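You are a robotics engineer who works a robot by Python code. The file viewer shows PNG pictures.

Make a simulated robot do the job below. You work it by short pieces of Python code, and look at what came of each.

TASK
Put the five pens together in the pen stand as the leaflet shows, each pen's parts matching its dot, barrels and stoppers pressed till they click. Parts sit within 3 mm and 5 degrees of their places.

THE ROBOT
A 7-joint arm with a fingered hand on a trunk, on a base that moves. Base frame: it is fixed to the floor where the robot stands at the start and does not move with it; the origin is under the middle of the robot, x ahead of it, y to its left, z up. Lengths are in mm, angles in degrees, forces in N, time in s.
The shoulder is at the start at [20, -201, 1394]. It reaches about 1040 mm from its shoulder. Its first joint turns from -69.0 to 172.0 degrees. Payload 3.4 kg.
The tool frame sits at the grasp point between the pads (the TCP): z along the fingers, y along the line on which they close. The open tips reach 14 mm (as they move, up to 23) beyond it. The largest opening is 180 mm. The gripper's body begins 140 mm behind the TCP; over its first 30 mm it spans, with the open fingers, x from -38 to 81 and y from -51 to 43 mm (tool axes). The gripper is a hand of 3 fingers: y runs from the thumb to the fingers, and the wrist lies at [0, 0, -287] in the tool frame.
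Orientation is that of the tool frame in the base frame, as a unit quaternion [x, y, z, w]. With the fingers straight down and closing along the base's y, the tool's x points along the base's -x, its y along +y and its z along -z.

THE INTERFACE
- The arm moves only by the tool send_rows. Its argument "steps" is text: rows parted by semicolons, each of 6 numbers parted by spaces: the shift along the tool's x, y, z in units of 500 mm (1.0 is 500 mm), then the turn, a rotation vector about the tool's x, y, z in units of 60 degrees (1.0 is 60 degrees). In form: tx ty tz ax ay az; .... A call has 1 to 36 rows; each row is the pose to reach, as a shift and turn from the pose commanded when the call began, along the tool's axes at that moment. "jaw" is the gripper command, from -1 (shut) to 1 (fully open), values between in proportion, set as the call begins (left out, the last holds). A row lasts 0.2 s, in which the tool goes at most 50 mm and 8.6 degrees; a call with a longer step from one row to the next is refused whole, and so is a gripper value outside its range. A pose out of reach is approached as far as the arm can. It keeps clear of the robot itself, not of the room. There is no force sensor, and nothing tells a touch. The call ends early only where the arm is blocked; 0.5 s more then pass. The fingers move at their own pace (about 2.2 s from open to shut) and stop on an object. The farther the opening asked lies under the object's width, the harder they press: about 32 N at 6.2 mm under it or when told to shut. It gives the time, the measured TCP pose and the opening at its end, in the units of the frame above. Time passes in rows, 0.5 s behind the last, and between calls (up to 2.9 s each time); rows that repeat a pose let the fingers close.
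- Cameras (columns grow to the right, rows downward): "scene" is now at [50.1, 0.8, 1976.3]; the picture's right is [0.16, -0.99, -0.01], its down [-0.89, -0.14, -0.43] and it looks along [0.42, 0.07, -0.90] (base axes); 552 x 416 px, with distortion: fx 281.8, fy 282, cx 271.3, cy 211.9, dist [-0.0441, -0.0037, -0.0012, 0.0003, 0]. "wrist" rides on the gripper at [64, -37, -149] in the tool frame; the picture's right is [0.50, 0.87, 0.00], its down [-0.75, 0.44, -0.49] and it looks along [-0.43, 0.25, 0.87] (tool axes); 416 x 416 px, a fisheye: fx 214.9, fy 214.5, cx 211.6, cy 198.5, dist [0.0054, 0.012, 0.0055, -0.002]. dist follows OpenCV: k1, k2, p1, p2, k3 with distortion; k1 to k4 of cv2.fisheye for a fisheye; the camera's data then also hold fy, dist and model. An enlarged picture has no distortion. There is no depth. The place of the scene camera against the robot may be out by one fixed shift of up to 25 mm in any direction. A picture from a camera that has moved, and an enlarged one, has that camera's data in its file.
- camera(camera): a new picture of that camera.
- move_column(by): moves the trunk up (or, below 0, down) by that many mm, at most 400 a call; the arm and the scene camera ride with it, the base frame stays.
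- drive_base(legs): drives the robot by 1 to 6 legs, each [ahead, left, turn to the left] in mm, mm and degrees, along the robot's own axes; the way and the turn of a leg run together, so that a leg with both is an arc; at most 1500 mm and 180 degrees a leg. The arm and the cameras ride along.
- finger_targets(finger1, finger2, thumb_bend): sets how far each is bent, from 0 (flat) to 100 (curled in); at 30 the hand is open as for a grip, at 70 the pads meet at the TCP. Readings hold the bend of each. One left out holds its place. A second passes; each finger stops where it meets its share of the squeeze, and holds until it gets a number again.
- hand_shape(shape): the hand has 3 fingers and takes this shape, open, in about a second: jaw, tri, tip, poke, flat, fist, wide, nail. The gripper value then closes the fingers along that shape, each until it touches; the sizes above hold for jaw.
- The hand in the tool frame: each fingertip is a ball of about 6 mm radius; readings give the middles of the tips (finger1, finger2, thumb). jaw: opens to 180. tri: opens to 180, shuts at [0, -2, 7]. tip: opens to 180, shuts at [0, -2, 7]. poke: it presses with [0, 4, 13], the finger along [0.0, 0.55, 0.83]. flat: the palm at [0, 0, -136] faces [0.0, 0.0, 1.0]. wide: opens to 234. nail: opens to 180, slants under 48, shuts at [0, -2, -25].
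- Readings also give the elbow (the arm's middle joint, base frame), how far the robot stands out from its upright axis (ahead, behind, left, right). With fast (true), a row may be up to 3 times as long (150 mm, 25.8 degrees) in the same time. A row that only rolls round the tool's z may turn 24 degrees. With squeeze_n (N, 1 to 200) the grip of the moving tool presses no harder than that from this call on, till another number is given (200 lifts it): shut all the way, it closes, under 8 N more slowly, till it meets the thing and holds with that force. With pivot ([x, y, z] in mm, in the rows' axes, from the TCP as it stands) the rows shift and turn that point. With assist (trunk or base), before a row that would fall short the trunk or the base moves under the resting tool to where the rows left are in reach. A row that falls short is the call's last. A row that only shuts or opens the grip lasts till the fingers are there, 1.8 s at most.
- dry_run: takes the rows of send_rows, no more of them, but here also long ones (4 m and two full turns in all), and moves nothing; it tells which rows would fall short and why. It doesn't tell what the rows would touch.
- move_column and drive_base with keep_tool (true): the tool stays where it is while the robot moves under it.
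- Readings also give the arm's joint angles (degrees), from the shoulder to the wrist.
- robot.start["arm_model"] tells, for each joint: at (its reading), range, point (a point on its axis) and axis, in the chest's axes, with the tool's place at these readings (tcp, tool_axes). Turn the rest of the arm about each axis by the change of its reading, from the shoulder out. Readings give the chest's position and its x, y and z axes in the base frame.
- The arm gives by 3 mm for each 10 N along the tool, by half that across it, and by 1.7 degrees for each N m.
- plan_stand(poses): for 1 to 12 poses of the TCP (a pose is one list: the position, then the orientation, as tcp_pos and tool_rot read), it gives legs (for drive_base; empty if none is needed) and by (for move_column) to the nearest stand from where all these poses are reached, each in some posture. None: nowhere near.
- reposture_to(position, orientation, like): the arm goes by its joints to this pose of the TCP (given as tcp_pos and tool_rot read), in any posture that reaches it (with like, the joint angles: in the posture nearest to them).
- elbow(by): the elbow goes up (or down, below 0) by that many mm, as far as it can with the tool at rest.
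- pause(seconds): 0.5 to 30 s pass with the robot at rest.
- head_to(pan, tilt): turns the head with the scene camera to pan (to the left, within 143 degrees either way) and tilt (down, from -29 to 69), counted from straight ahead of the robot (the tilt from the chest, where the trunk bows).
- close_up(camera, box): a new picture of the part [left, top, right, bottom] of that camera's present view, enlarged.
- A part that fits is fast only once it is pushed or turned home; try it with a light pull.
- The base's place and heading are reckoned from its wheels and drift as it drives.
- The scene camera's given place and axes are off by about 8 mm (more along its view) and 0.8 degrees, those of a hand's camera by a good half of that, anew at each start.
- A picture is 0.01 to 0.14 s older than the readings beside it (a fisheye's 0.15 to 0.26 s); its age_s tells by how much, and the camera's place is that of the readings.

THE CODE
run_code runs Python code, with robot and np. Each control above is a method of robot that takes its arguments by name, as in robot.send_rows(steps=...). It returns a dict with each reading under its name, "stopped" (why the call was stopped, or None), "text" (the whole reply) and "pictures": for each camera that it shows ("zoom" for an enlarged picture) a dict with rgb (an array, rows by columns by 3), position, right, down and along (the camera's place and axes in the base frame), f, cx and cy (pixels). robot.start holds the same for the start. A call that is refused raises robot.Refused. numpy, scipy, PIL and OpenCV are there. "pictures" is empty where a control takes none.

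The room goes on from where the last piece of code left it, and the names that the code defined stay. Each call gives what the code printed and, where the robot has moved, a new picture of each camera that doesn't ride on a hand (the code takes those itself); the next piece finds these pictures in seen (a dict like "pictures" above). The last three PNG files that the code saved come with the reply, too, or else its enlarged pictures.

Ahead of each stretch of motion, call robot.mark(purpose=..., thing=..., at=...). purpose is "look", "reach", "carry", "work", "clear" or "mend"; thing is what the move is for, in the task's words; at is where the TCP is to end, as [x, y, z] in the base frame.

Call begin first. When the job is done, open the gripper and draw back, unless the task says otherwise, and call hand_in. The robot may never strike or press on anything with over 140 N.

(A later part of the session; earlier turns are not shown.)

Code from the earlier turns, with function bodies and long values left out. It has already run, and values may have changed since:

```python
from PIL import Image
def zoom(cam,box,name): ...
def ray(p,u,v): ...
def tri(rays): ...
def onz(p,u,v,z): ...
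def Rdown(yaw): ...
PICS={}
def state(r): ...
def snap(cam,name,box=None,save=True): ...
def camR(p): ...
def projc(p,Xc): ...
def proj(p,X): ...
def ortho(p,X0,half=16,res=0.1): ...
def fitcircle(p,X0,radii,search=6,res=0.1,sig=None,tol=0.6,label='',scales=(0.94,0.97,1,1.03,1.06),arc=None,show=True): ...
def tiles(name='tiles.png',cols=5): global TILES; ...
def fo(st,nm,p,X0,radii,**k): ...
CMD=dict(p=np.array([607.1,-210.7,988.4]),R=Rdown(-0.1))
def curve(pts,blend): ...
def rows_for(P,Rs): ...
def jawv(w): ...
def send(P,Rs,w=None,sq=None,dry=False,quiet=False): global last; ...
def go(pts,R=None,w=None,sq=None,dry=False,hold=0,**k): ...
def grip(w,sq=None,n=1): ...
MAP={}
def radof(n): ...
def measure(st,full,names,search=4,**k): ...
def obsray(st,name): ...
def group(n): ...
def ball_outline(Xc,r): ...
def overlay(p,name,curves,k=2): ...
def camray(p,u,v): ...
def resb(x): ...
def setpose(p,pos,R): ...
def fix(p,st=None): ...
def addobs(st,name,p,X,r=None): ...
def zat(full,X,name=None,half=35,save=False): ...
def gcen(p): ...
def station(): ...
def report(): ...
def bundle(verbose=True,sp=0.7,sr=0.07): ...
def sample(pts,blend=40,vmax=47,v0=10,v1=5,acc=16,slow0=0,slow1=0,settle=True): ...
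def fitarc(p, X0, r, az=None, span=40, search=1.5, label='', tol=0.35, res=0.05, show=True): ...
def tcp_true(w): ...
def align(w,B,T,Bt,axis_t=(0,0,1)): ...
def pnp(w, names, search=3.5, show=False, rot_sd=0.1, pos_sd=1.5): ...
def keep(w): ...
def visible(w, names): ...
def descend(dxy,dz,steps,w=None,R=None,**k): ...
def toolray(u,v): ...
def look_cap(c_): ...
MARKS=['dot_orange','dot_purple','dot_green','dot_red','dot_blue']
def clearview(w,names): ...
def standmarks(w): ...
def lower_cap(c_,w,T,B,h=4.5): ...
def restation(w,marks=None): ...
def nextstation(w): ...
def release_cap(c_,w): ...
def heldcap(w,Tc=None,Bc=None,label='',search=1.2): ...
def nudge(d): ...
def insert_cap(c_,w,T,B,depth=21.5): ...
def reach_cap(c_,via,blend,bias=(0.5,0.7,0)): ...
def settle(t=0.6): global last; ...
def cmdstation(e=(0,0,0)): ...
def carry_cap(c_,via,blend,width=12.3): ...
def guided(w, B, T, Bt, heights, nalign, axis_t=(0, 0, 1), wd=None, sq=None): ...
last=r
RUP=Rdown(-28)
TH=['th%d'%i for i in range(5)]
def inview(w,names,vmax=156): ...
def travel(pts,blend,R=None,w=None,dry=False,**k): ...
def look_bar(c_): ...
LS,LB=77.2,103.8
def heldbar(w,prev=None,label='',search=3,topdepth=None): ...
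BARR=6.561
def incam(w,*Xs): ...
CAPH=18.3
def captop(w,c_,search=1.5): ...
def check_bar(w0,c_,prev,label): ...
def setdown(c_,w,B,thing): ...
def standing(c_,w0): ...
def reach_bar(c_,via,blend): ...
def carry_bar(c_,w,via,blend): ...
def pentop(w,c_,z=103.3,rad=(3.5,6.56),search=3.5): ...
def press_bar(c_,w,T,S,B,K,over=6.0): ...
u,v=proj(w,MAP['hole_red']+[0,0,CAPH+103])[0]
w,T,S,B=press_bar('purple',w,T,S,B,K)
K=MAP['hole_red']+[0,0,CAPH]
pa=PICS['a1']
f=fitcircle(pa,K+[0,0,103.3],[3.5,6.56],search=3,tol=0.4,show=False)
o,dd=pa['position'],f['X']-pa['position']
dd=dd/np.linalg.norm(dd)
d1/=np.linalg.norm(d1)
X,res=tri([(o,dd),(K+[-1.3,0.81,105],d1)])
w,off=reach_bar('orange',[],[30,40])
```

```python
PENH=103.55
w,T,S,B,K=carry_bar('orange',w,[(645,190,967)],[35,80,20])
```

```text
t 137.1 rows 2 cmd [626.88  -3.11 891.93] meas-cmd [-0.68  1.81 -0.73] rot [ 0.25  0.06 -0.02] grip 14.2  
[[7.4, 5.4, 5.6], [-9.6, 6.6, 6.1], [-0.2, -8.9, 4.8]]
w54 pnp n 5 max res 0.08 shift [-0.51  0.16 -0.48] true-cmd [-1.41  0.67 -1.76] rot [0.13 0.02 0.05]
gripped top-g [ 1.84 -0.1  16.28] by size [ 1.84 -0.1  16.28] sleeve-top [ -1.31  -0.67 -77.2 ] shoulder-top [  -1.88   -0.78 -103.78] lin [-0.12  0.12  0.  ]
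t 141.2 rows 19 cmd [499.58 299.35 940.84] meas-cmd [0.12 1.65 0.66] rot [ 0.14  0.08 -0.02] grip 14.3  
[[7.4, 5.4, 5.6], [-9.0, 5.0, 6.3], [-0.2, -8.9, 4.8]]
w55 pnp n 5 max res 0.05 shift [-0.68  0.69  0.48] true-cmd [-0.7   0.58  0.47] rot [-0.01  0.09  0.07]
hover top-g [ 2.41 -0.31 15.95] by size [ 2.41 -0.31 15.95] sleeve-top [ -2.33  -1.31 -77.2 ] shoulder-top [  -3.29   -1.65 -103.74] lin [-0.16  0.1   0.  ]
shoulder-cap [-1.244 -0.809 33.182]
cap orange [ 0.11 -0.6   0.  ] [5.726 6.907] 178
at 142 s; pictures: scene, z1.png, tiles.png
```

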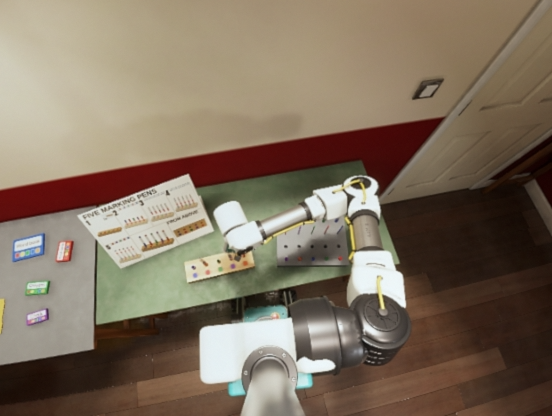

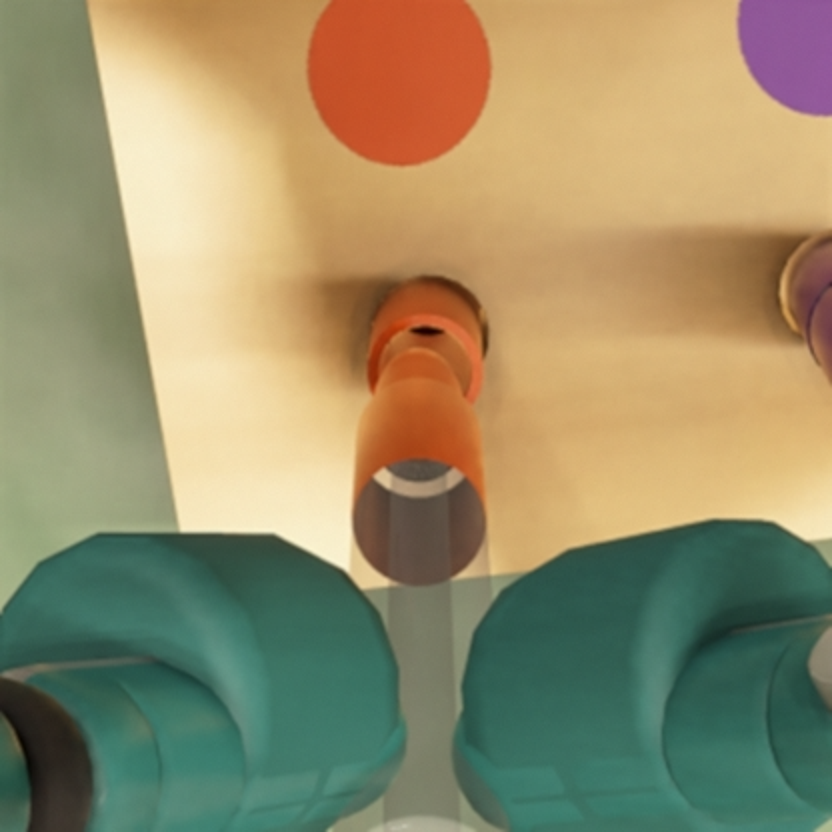

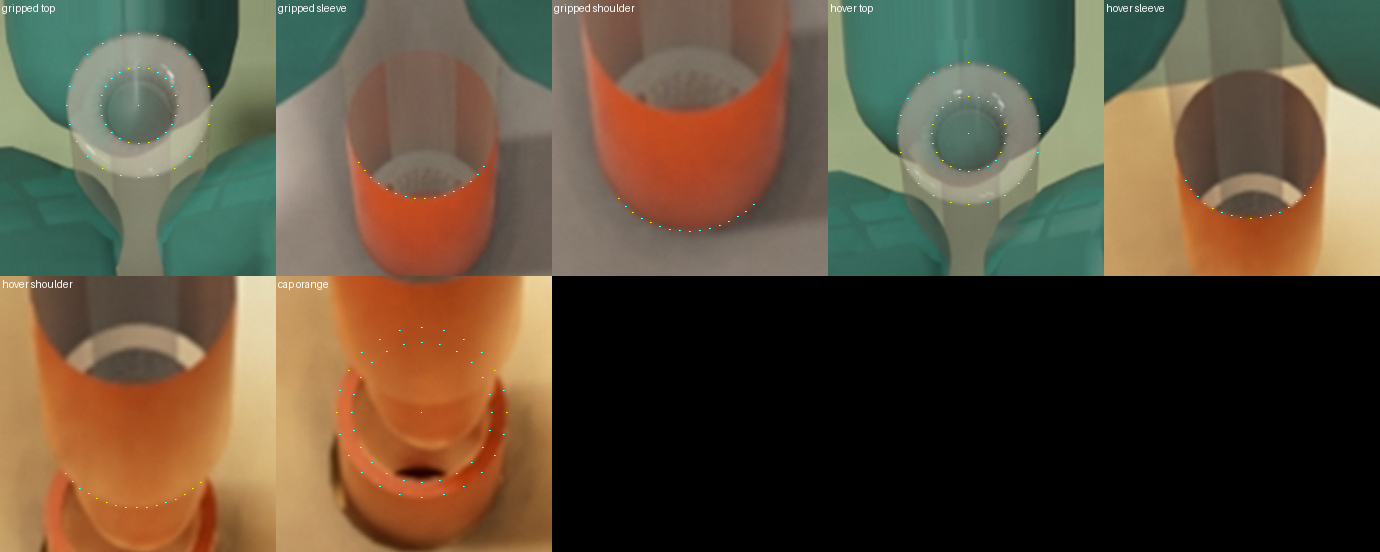

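```python
def both():
    Image.fromarray(np.hstack([np.array(Image.open('z2.png').resize((600,600))),np.array(Image.open('z1.png').resize((600,600)))])).save('a2.png')
w,T,S,B=press_bar('orange',w,T,S,B,K); both()
```

```text
t 144.6 rows 12 cmd [497.87 298.34 901.66] meas-cmd [0.03 3.56 5.94] rot [ 0.23  0.23 -0.01] grip 14.3  
  weak dot_blue 38 0.174
w56 pnp n 4 max res 0.09 shift [-0.33  1.28  4.9 ] true-cmd [-1.05  2.16  5.36] rot [0.16 0.18 0.05]
pressed top-g [ 0.44 -1.03 19.2 ] by size [ 0.44 -1.03 19.2 ] sleeve-top [  0.9   -0.43 -77.2 ] shoulder-top [   1.02   -0.58 -103.79] lin [-0.18  0.    0.  ]
shoulder-cap [-0.75  0.24  2.1 ] top-cap [ -1.78   0.82 105.89] grip [[7.1, 3.4, 4.9], [-9.0, 5.4, 5.2], [0.0, -9.9, 6.0]]
t 146.3 rows 5 cmd [497.87 298.34 913.52] meas-cmd [-0.07  0.16  1.88] rot [0.11 0.26 0.1 ] grip 14.4  
w58 pnp n 5 max res 0.05 shift [-0.27  0.23  0.13] true-cmd [-0.29  0.34  0.12] rot [0.1  0.32 0.03]
pulled top-g [ 0.61 -1.33 17.49] by size [ 0.61 -1.33 17.49] sleeve-top [  0.53   0.83 -77.2 ] shoulder-top [   0.56    1.14 -103.79] lin [-0.16  0.02  0.  ]
shoulder-cap [-0.3  -0.16  7.  ] top-cap [ -0.86  -1.3  110.79] grip [[7.4, 4.7, 5.5], [-9.0, 5.4, 5.2], [0.0, -9.9, 6.0]]
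at 146 s; pictures: scene, z1.png, tiles.png, a2.png
```

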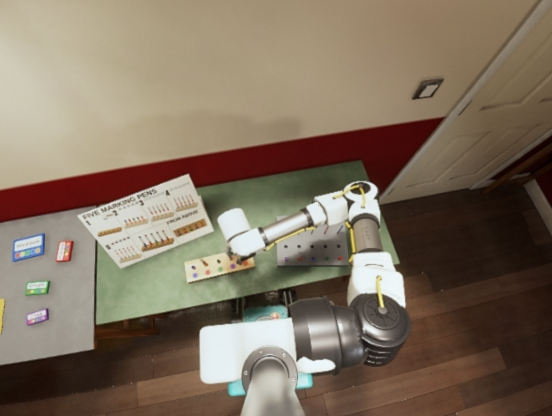

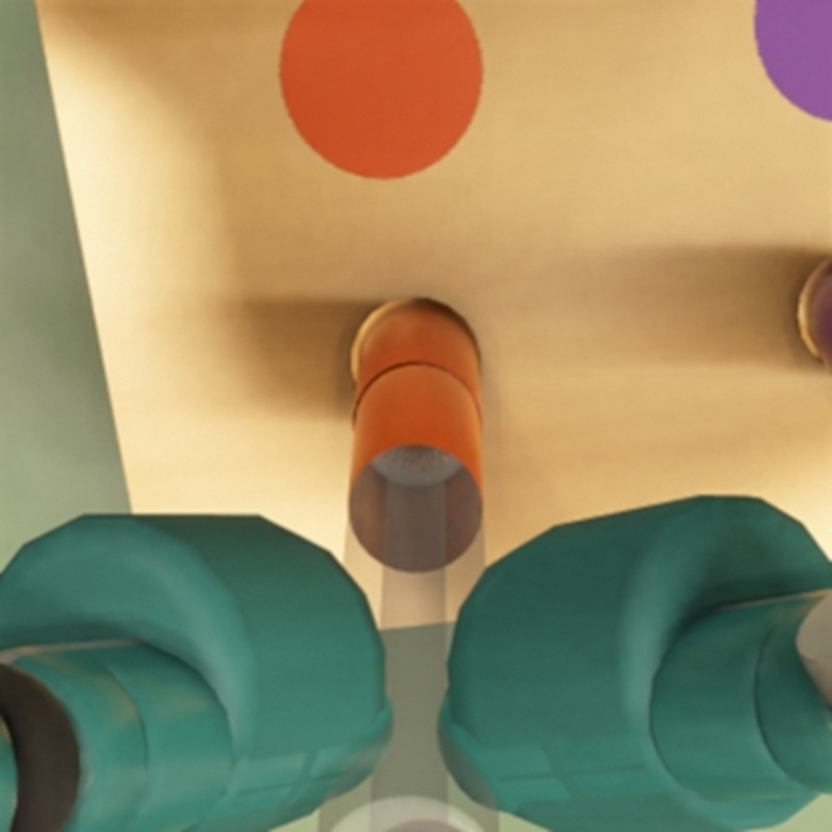

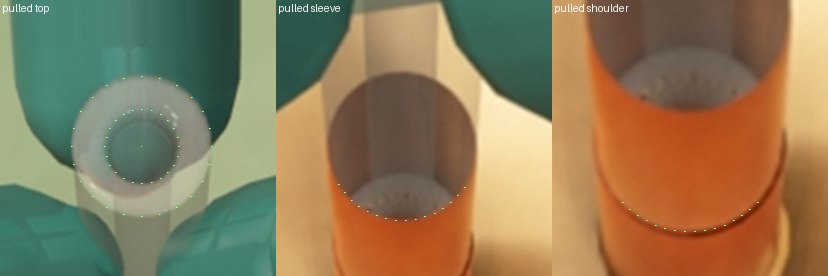

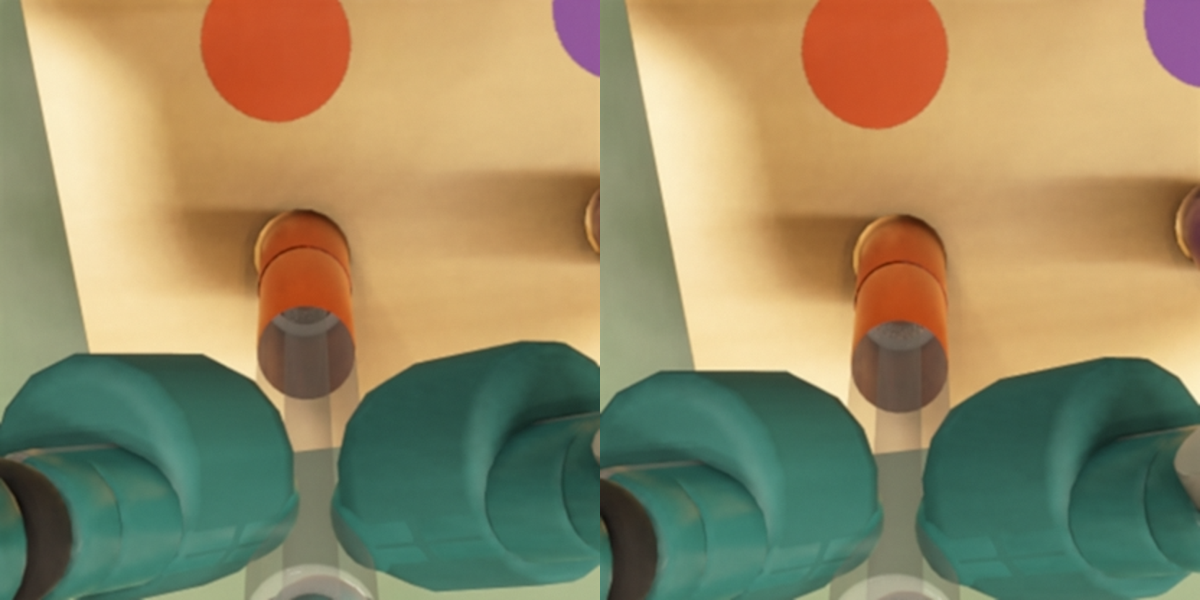

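```python
def standing(c_,w0):
    w=nextstation(w0); pnp(w,inview(w,MARKS),rot_sd=0.15,pos_sd=2,search=4)
    K=MAP['hole_'+c_]+[0,0,CAPH]; p=zat(w,K+[0,0,70],'z2',save=True)
    f=fitcircle(p,K+[0,0,PENH],[3.5,6.56],search=3.5,tol=0.4,label='top',scales=(.98,1,1.02)); Ts=p['position']+(f['X']-p['position'])*BARR/f['r'][1]
    S=fitarc(p,K+[0,0,PENH-LS],6.55,span=60,search=1.5,label='sleeve')
    print('standing: top',(f['X']-K).round(2),'by size',(Ts-K).round(2),'sleeve',(S-K).round(2)); return w
setdown('orange',w,B,'orange barrel'); w=standing('orange',w); tiles('t2.png')
w,off=reach_bar('green',[],[30,40])
if np.linalg.norm(off[:2])<1.2:
    w,T,S,B,K=carry_bar('green',w,[(645,200,967),(580,415,967)],[35,100,60,20])
```

```text
t 147.5 rows 3 cmd [497.87 298.34 907.32] meas-cmd [0.63 1.06 1.88] rot [0.23 0.23 0.1 ] grip 14.5  
t 149.0 rows 2 cmd [497.87 298.34 907.32] meas-cmd [0.63 1.56 1.08] rot [0.23 0.23 0.1 ] grip 24.2  
w59 pnp n 5 max res 0.03 shift [-0.02  0.03  0.2 ] true-cmd [-0.31  0.33  0.32] rot [0.02 0.33 0.03]
standing: top [  0.78   0.5  103.55] by size [  0.59   0.49 103.91] sleeve [ 0.68  0.38 26.35]
t 153.0 rows 19 cmd [622.07 -59.11 891.93] meas-cmd [-1.67  1.41  0.47] rot [0.14 0.08 0.12] grip 24.7  
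w60 pnp n 5 max res 0.06 shift [-1.99 -0.04  0.46] true-cmd [-2.08  0.26  0.42] rot [0.16 0.21 0.07]
top-g [ 0.76 -0.25 12.08] top-map [-0.16 -0.07  0.  ] [3.485 6.497] 236 0.026404668452962812
t 154.5 rows 2 cmd [622.07 -59.11 891.93] meas-cmd [-1.47  1.51  0.17] rot [0.25 0.06 0.12] grip 14.8  
[[7.3, 4.6, 6.3], [-7.5, 6.0, 6.3], [0.3, -8.8, 5.1]]
w61 pnp n 5 max res 0.05 shift [ 0.33 -0.21 -1.33] true-cmd [-1.68  0.46 -0.88] rot [0.23 0.09 0.09]
gripped top-g [ 1.21 -0.03 14.96] by size [ 1.21 -0.03 14.96] sleeve-top [ -0.96  -0.51 -77.2 ] shoulder-top [  -1.41   -0.75 -103.79] lin [-0.12 -0.06  0.  ]
t 159.4 rows 23 cmd [484.19 401.96 942.17] meas-cmd [-0.09  2.04  0.43] rot [ 0.33  0.39 -0.02] grip 14.9  
[[5.9, 5.7, 5.2], [-9.1, 4.8, 5.8], [0.5, -10.2, 5.2]]
w62 pnp n 5 max res 0.07 shift [-0.68  1.18  0.15] true-cmd [-0.71  1.11  0.14] rot [0.24 0.35 0.13]
hover top-g [ 2.23 -0.94 14.54] by size [ 2.23 -0.94 14.54] sleeve-top [ -3.21  -0.62 -77.2 ] shoulder-top [  -4.48   -0.67 -103.71] lin [-0.16  0.16  0.  ]
shoulder-cap [-2.494 -0.011 32.798]
cap green [ 0.21 -0.02  0.  ] [5.622 6.962] 205
at 160 s; pictures: scene, t2.png, z1.png, tiles.png
```

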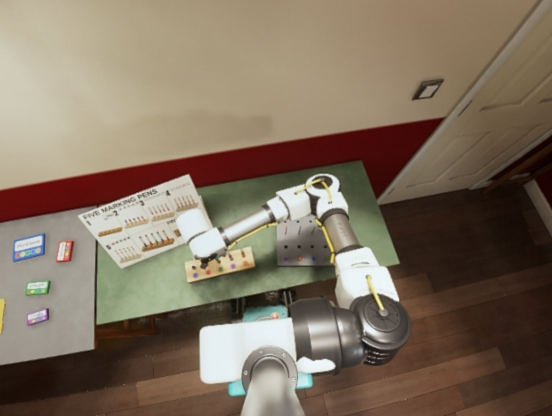

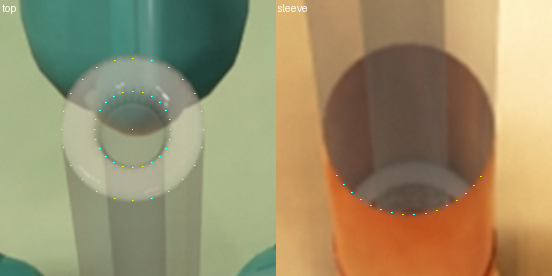

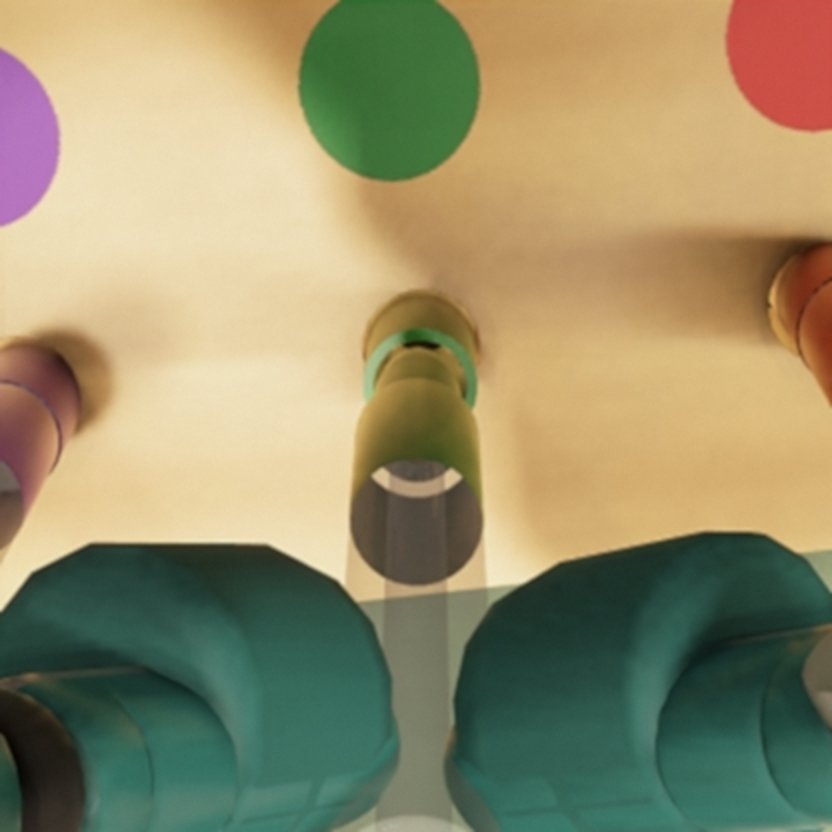

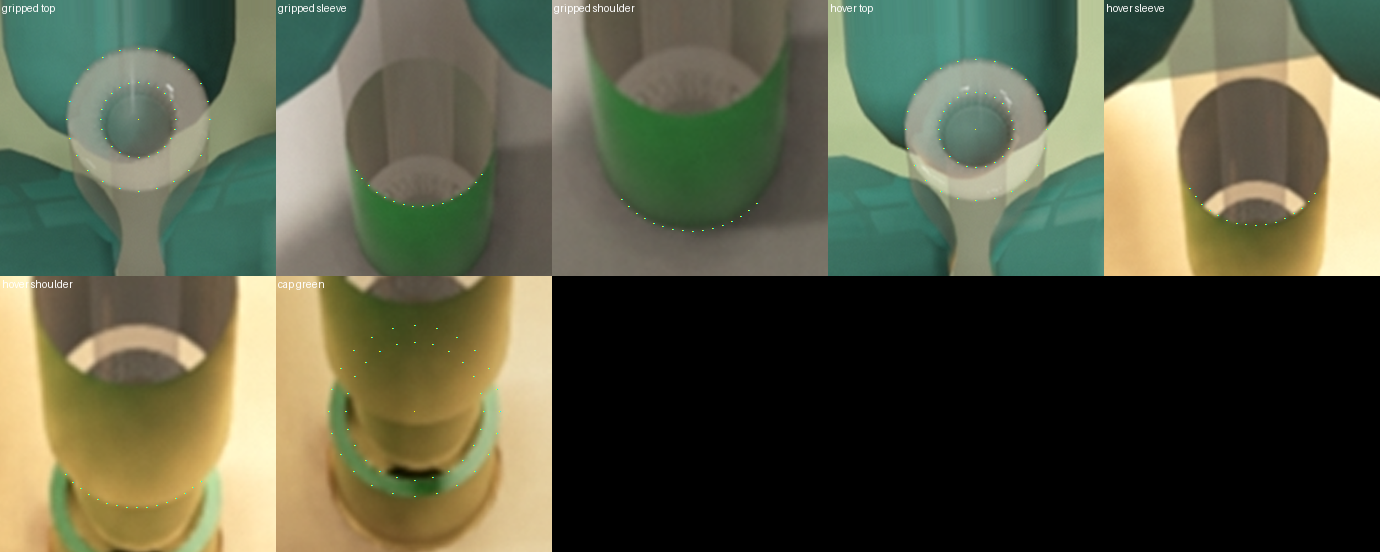

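```python
w,T,S,B=press_bar('green',w,T,S,B,K); both()
```

```text
t 162.9 rows 12 cmd [482.63 401.34 903.39] meas-cmd [-0.83  2.56  5.81] rot [0.38 0.27 0.1 ] grip 15.5  
w63 pnp n 5 max res 0.04 shift [-0.82  0.49  4.92] true-cmd [-1.55  1.73  5.05] rot [0.4  0.31 0.16]
pressed top-g [-0.04 -1.16 17.69] by size [-0.04 -1.16 17.69] sleeve-top [  1.05  -0.28 -77.2 ] shoulder-top [   1.25   -0.36 -103.79] lin [-0.16  0.02  0.  ]
shoulder-cap [-1.12  0.14  2.01] top-cap [ -2.37   0.51 105.8 ] grip [[6.9, 4.3, 5.2], [-7.6, 4.1, 5.7], [0.5, -10.2, 5.2]]
t 164.6 rows 5 cmd [482.63 401.34 914.94] meas-cmd [0.87 1.56 0.56] rot [0.3  0.41 0.1 ] grip 15.2  
w65 pnp n 5 max res 0.08 shift [ 0.02  0.43 -0.13] true-cmd [-0.01  0.56 -0.14] rot [0.31 0.52 0.08]
pulled top-g [ 0.05 -1.59 16.18] by size [ 0.05 -1.59 16.18] sleeve-top [  0.5    0.89 -77.2 ] shoulder-top [   0.51    1.24 -103.79] lin [-0.16  0.04  0.  ]
shoulder-cap [-0.25  0.14  6.85] top-cap [ -0.76  -1.1  110.64] grip [[6.9, 4.3, 5.2], [-7.6, 4.1, 5.7], [0.1, -11.2, 5.0]]
at 165 s; pictures: scene, z1.png, tiles.png, a2.png
```

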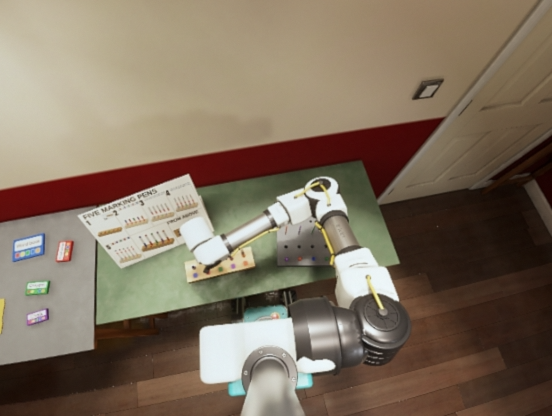

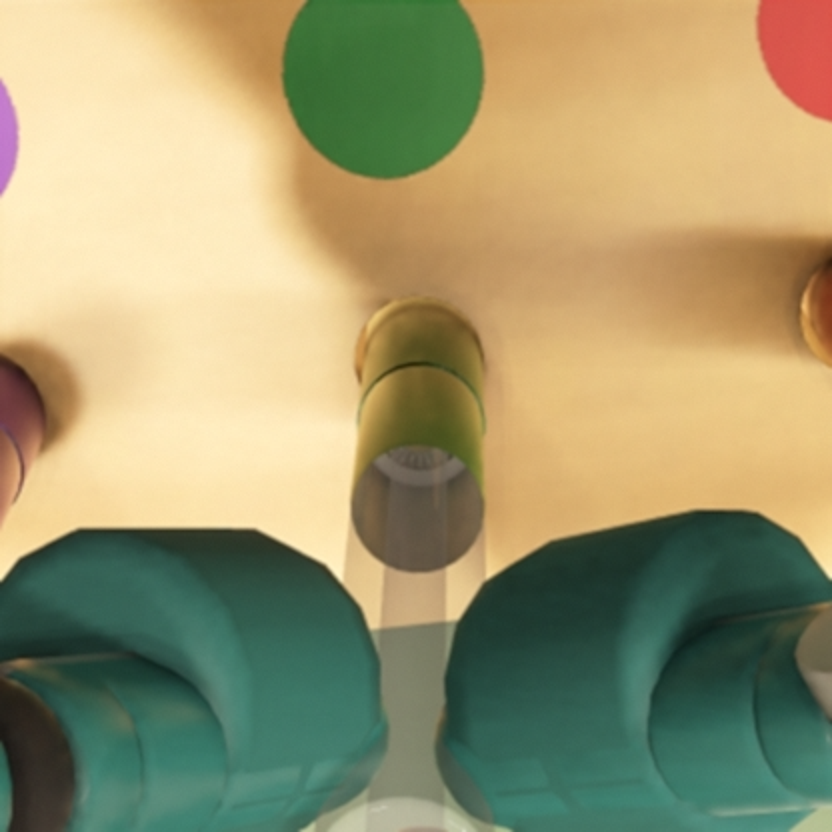

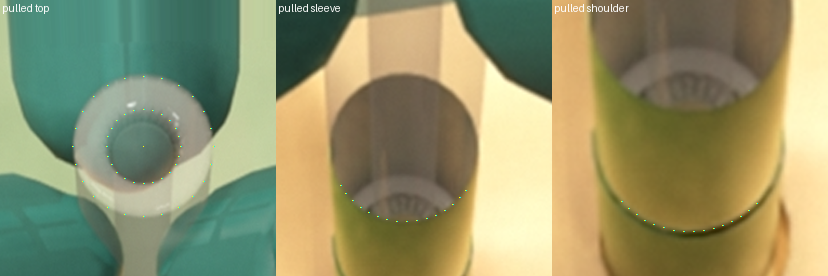

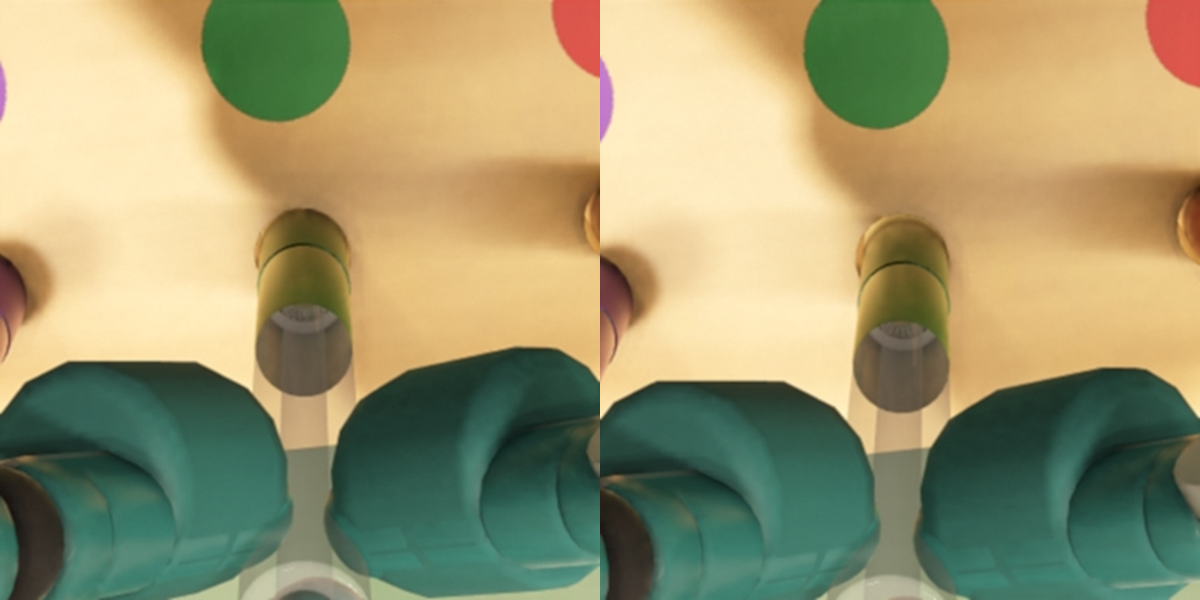

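```python
setdown('green',w,B,'green barrel'); w=standing('green',w); tiles('t2.png')
TRAYOFF=np.array([-1.6,0.4,-0.5])
w,off=reach_bar('blue',[],[30,40])
if np.linalg.norm(off[:2])<1.2:
    w,T,S,B,K=carry_bar('blue',w,[(645,200,967),(552,517,967)],[35,120,55,20])
```

```text
t 165.8 rows 3 cmd [482.63 401.34 908.89] meas-cmd [-0.43  1.46  2.21] rot [0.3  0.41 0.1 ] grip 15.3  
t 167.3 rows 2 cmd [482.63 401.34 908.89] meas-cmd [1.37 0.76 1.31] rot [0.3  0.41 0.1 ] grip 23.4  
w66 pnp n 5 max res 0.08 shift [-0.73  0.07  0.01] true-cmd [-0.8   0.68 -0.16] rot [0.27 0.38 0.1 ]
standing: top [  0.55   0.53 103.55] by size [  1.01   0.55 102.72] sleeve [ 0.58  0.56 26.35]
t 172.8 rows 22 cmd [ 617.55 -115.32  891.93] meas-cmd [-2.05  0.92 -1.23] rot [-0.08  0.14 -0.02] grip 23.9  
w67 pnp n 4 max res 0.05 shift [-0.91  0.5  -2.83] true-cmd [-0.93  0.67 -2.83] rot [0.11 0.19 0.03]
top-g [-1.15 -0.43 15.33] top-map [-0.5  -0.14  0.  ] [3.48  6.492] 236 0.02628770920594157
at 173 s; pictures: scene, t2.png, z1.png, tiles.png
```

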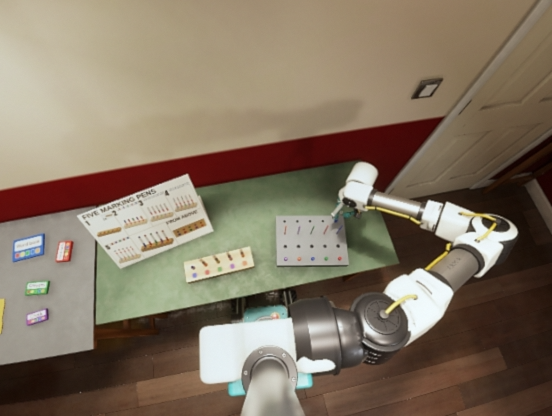

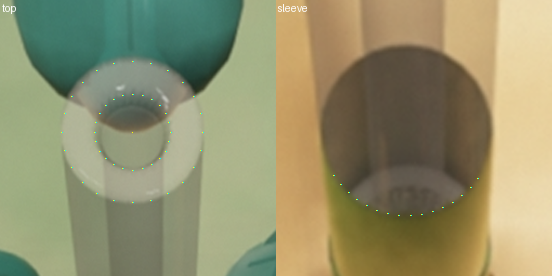

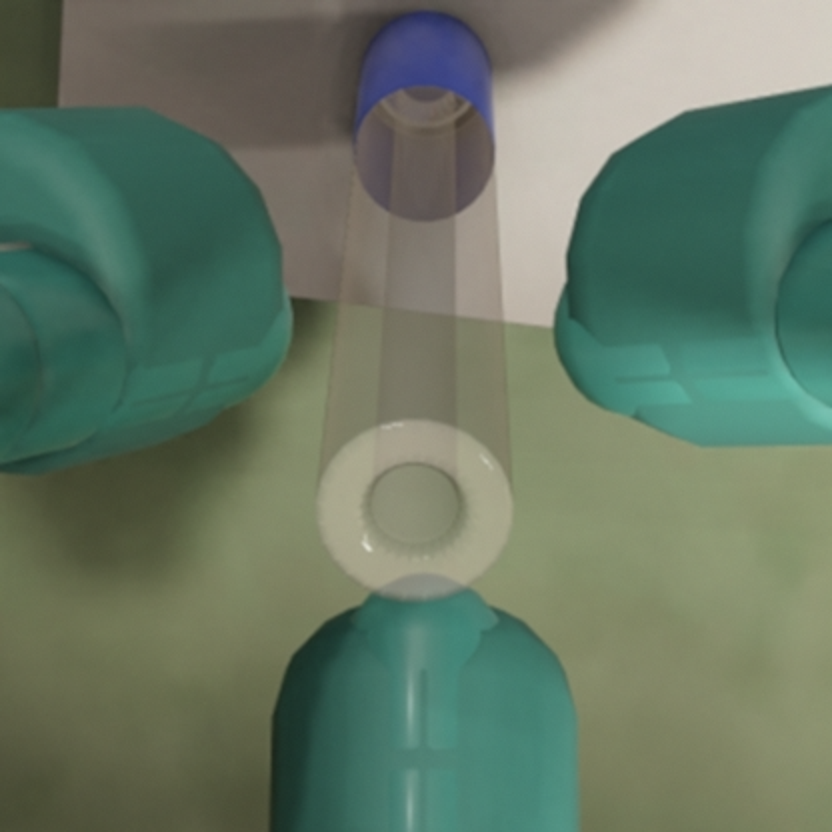

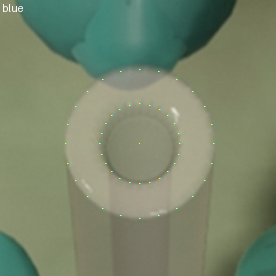

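```python
w,T,S,B,K=carry_bar('blue',w,[(645,200,967),(552,517,967)],[35,120,55,20])
```

```text
t 174.4 rows 2 cmd [ 617.55 -115.32  891.93] meas-cmd [-2.05  1.02 -1.23] rot [-0.08  0.14 -0.02] grip 12.6  
[[8.9, 5.7, 6.1], [-8.8, 6.0, 6.3], [0.4, -8.2, 5.8]]
w68 pnp n 4 max res 0.05 shift [-0.71 -0.03  0.67] true-cmd [-1.68  0.73 -2.18] rot [0.08 0.2  0.03]
gripped top-g [ 0.71  1.32 15.26] by size [ 0.71  1.32 15.26] sleeve-top [ -0.29  -1.37 -77.2 ] shoulder-top [  -0.51   -1.84 -103.78] lin [-0.12  0.    0.  ]
t 180.4 rows 26 cmd [468.16 504.45 941.87] meas-cmd [-0.16  1.15  3.53] rot [0.36 0.03 0.09] grip 12.6  
[[7.6, 5.3, 6.5], [-9.6, 4.9, 5.7], [0.0, -10.0, 6.0]]
w69 pnp n 5 max res 0.09 shift [-0.86  1.38 -0.3 ] true-cmd [-0.88  1.14 -0.31] rot [0.21 0.09 0.08]
hover top-g [ 1.32 -0.16 16.15] by size [ 1.32 -0.16 16.15] sleeve-top [ -1.41   1.18 -77.2 ] shoulder-top [  -2.04    1.53 -103.77] lin [-0.14 -0.06  0.  ]
shoulder-cap [-1.483  2.739 33.588]
cap blue [-0.55  0.22  0.  ] [5.543 6.958] 200
at 181 s; pictures: scene, z1.png, tiles.png
```

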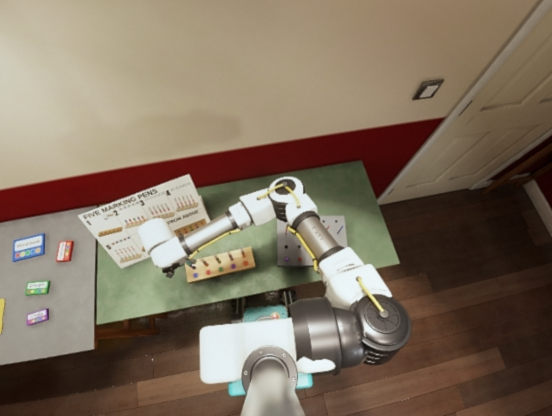

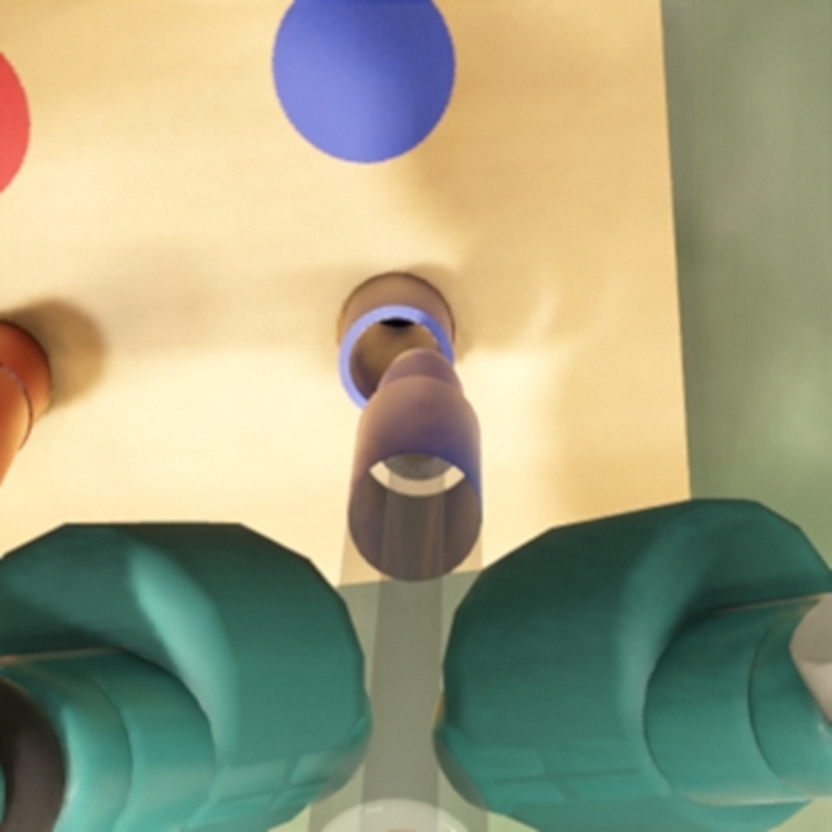

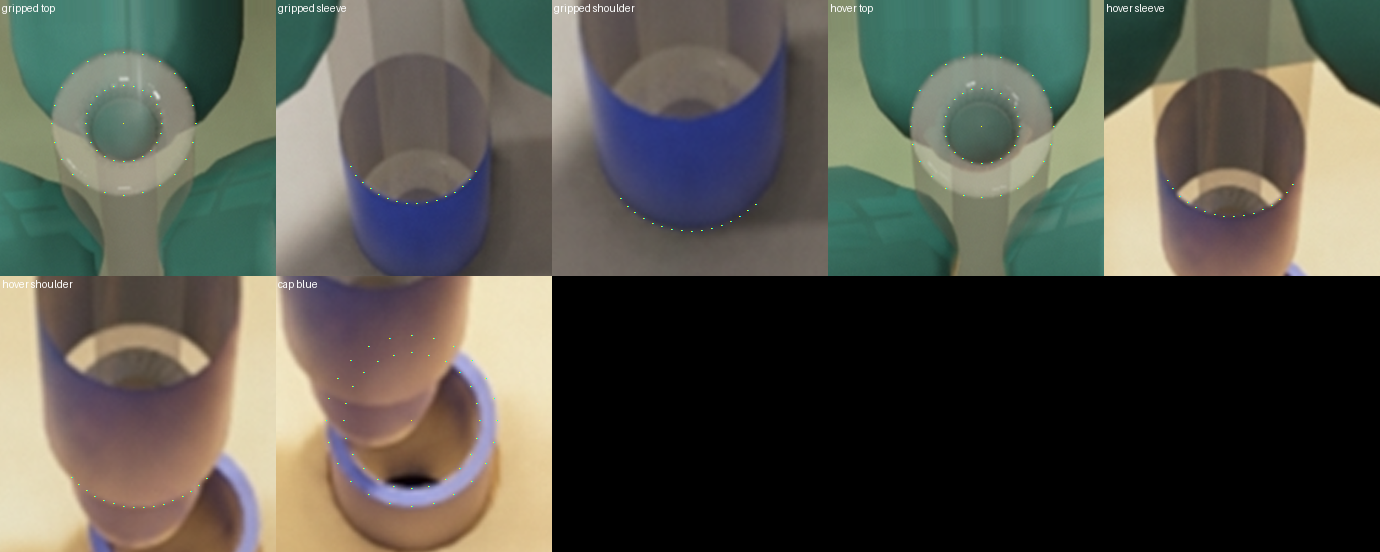

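```python
w,T,S,B=press_bar('blue',w,T,S,B,K,over=6.5); both()
```

```text
t 183.9 rows 12 cmd [467.5  503.22 901.79] meas-cmd [-0.2   1.78  6.21] rot [ 0.48  0.15 -0.01] grip 13.0  
w70 pnp n 5 max res 0.06 shift [-0.29  0.32  5.6 ] true-cmd [-1.16  1.47  5.29] rot [0.45 0.27 0.11]
pressed top-g [ 0.73 -0.13 18.34] by size [ 0.73 -0.13 18.34] sleeve-top [  0.02   0.01 -77.2 ] shoulder-top [  -0.09    0.02 -103.8 ] lin [-0.12  0.    0.  ]
shoulder-cap [-0.95  0.29  1.27] top-cap [ -0.86   0.27 105.07] grip [[7.6, 5.3, 6.5], [-9.6, 4.9, 5.7], [0.0, -10.0, 6.0]]
t 185.3 rows 5 cmd [467.5  503.22 913.57] meas-cmd [-1.2   1.38  1.93] rot [ 0.18  0.35 -0.02] grip 12.8  
w72 pnp n 5 max res 0.07 shift [-1.12  1.87 -0.06] true-cmd [-1.13  1.64 -0.06] rot [0.1  0.43 0.07]
pulled top-g [ 0.45  0.25 16.98] by size [ 0.45  0.25 16.98] sleeve-top [  0.82  -0.66 -77.2 ] shoulder-top [   0.96   -0.89 -103.79] lin [-0.14  0.    0.  ]
shoulder-cap [-0.16 -0.12  6.36] top-cap [ -1.12   0.77 110.15] grip [[7.6, 5.3, 6.5], [-9.6, 4.9, 5.7], [0.0, -10.0, 6.0]]
at 185 s; pictures: scene, z1.png, tiles.png, a2.png
```

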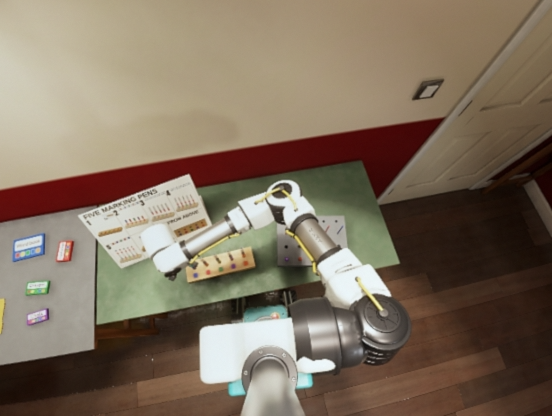

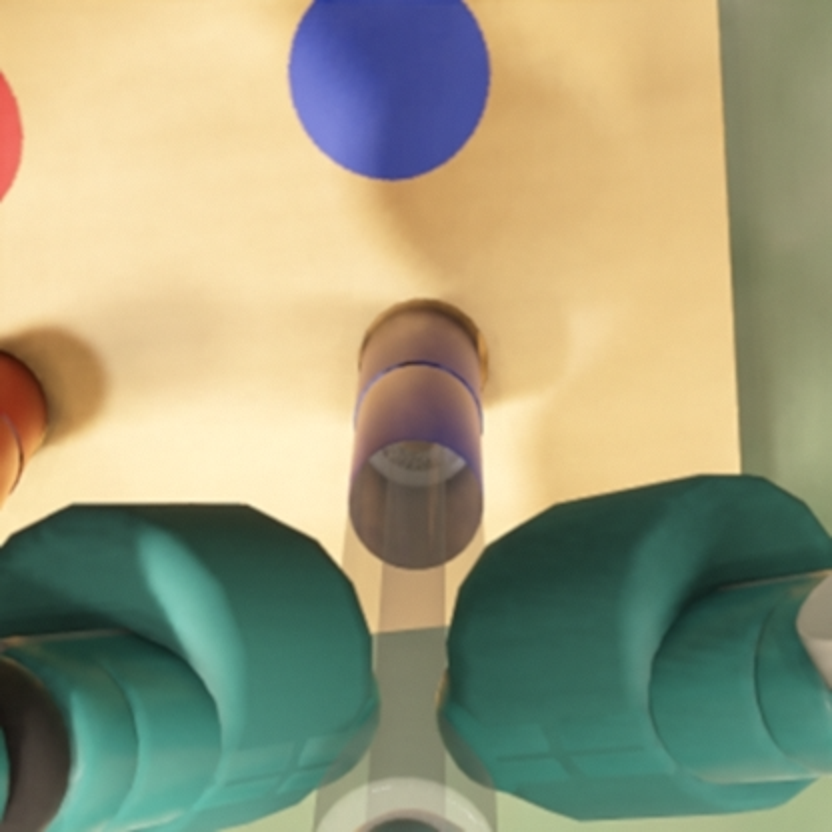

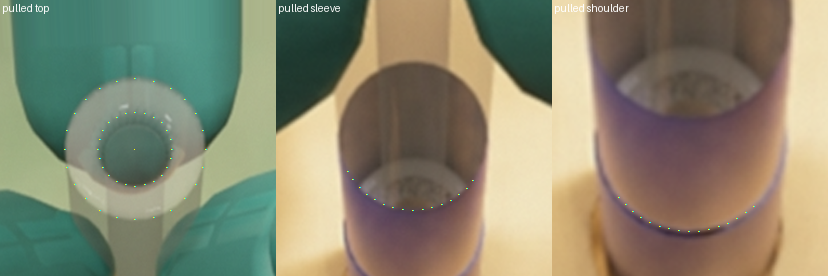

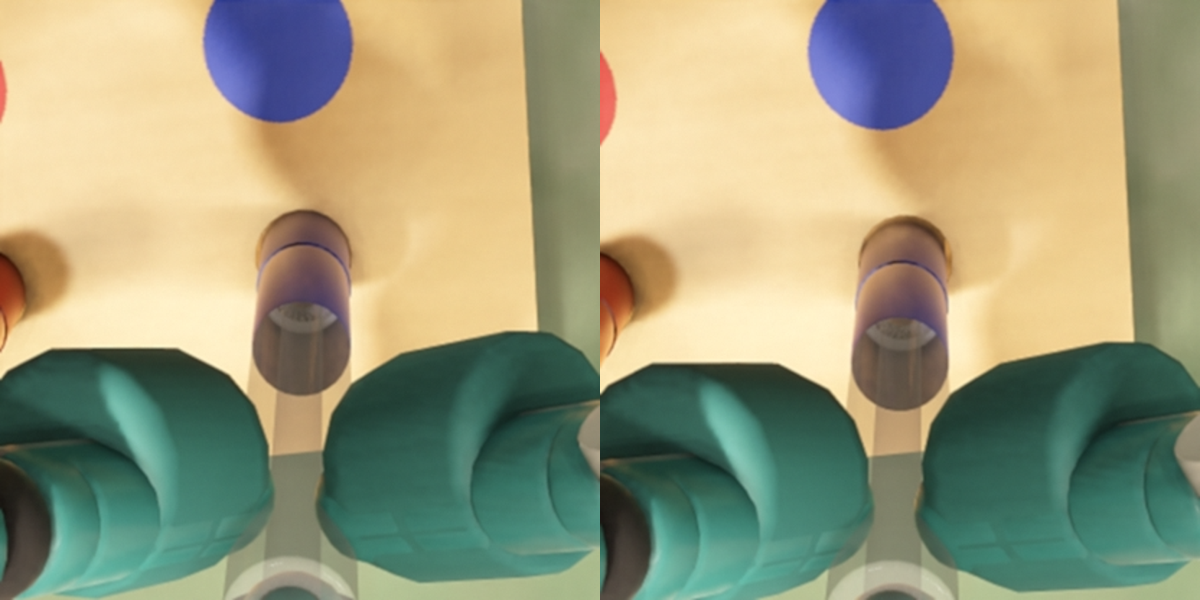

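```python
setdown('blue',w,B,'blue barrel'); w=standing('blue',w); tiles('t2.png')
def reach_ref(c_,via,blend,up=62,depth=8):
    C=MAP['ref_'+c_]; tgt=C+[0,0,7.3-depth]-TRAYOFF
    robot.mark(purpose='reach',thing=c_+' refill',at=list(tgt))
    p0=CMD['p']
    pts=[p0+[0,0,up]]+via+[tgt+[0,0,60],tgt]
    return pts,blend
def look_ref(c_):
    w=cmdstation(TRAYOFF); pnp(w,inview(w,TH),rot_sd=0.15,pos_sd=2,search=4)
    C=MAP['ref_'+c_]; p=zat(w,C-[0,0,25],'z1',save=True)
    f=fitcircle(p,C,[2.2],search=2.5,tol=0.3,res=0.05,scales=(.95,1,1.05),label=c_)
    print('top-g',(f['X']-gcen(w)).round(2),'top-map',(f['X']-C).round(2),f['r'],f['n'],f['rms']); tiles()
    return w,f['X']-gcen(w)
TRAYOFF=np.array([-1.2,0.4,-0.4])
pts,bl=reach_ref('orange',[],[30,40])
# the fingers narrow only once they are clear of the barrel: 24 mm open is already fine for the approach
travel(pts,bl,R=RUP,slow0=14,w=20); settle(0.5)
w,off=look_ref('orange')
Image.fromarray(w['rgb']).resize((832,832),Image.BICUBIC).save('w.png')
```

```text
t 186.3 rows 3 cmd [467.5  503.22 908.01] meas-cmd [-0.4   1.48  1.39] rot [ 0.07  0.37 -0.02] grip 12.8  
t 187.9 rows 2 cmd [467.5  503.22 908.01] meas-cmd [-0.5   1.18  1.49] rot [ 0.07  0.37 -0.02] grip 22.7  
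w73 pnp n 5 max res 0.04 shift [-0.33 -0.54  0.72] true-cmd [-1.44  0.92  0.67] rot [0.16 0.3  0.06]
standing: top [  0.55  -0.22 103.55] by size [  0.99  -0.23 102.71] sleeve [ 0.7  -0.36 26.35]
t 192.4 rows 19 cmd [580.31 114.88 890.07] meas-cmd [0.29 0.82 1.13] rot [ 0.14  0.08 -0.02] grip 21.2  
w74 pnp n 5 max res 0.06 shift [ 0.09 -1.79  0.19] true-cmd [-1.06 -0.92 -0.18] rot [0.28 0.01 0.07]
top-g [-0.44  1.1   7.78] top-map [-0.3  -0.19  0.  ] [2.202] 118 0.03772384180578588
at 193 s; pictures: scene, z1.png, tiles.png, w.png
```

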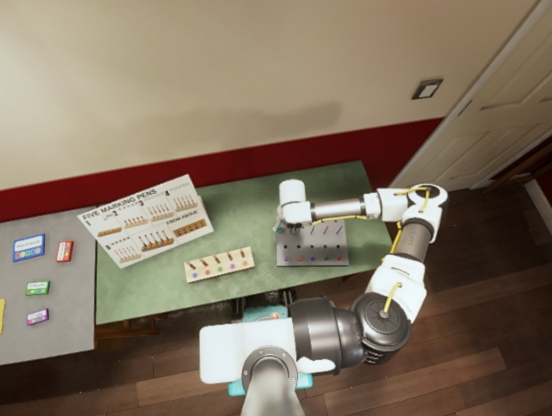

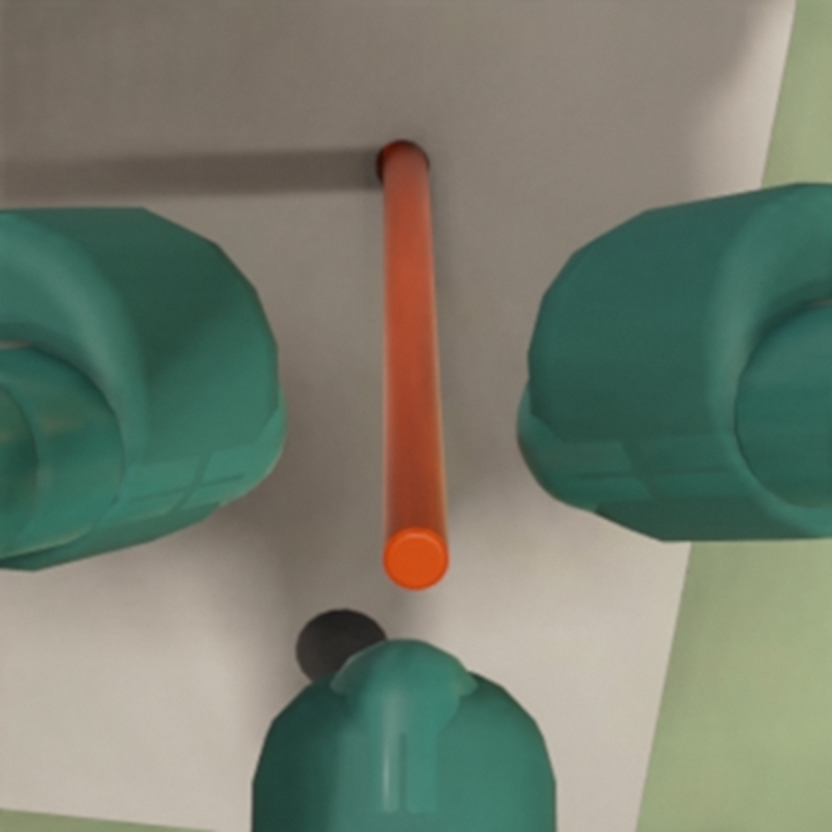

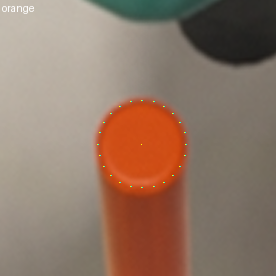

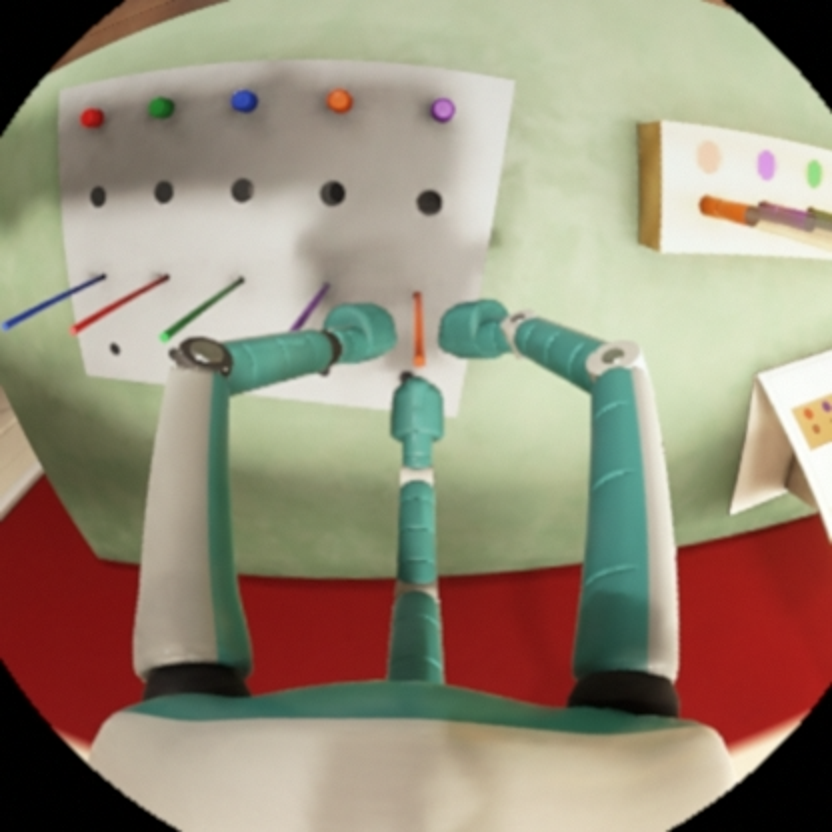

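```python
wopen=w; popen=PICS['z1']
robot.mark(purpose='reach',thing='orange refill',at=list(CMD['p']+[off[0],off[1],0]))
nudge([off[0],off[1]*0.85,0])
r=grip(2.0,n=2); print(r['fingertips'])
w=nextstation(w); pnp(w,inview(w,TH),rot_sd=0.15,pos_sd=2,search=4)
C=MAP['ref_orange']; p=zat(w,C-[0,0,25],'z1',save=True); print(gcen(w)-C)
```

```text
t 193.6 rows 1 cmd [579.87 115.81 890.07] meas-cmd [-0.07  0.39  0.33] rot [ 0.14  0.08 -0.02] grip 21.2  
t 195.3 rows 2 cmd [579.87 115.81 890.07] meas-cmd [-0.37  0.39  0.23] rot [ 0.25  0.06 -0.02] grip 0.4  
[[-34.6, -4.7, -16.5], [21.1, -24.0, -13.1], [-0.4, 21.2, -7.7]]
  weak th4 58 0.025
w75 pnp n 4 max res 0.34 shift [-3.88 -0.63 -0.08] true-cmd [-5.15 -0.62 -0.35] rot [0.09 0.19 0.75]
[-4.417 -0.072 -7.952]
at 196 s; pictures: scene, z1.png
```

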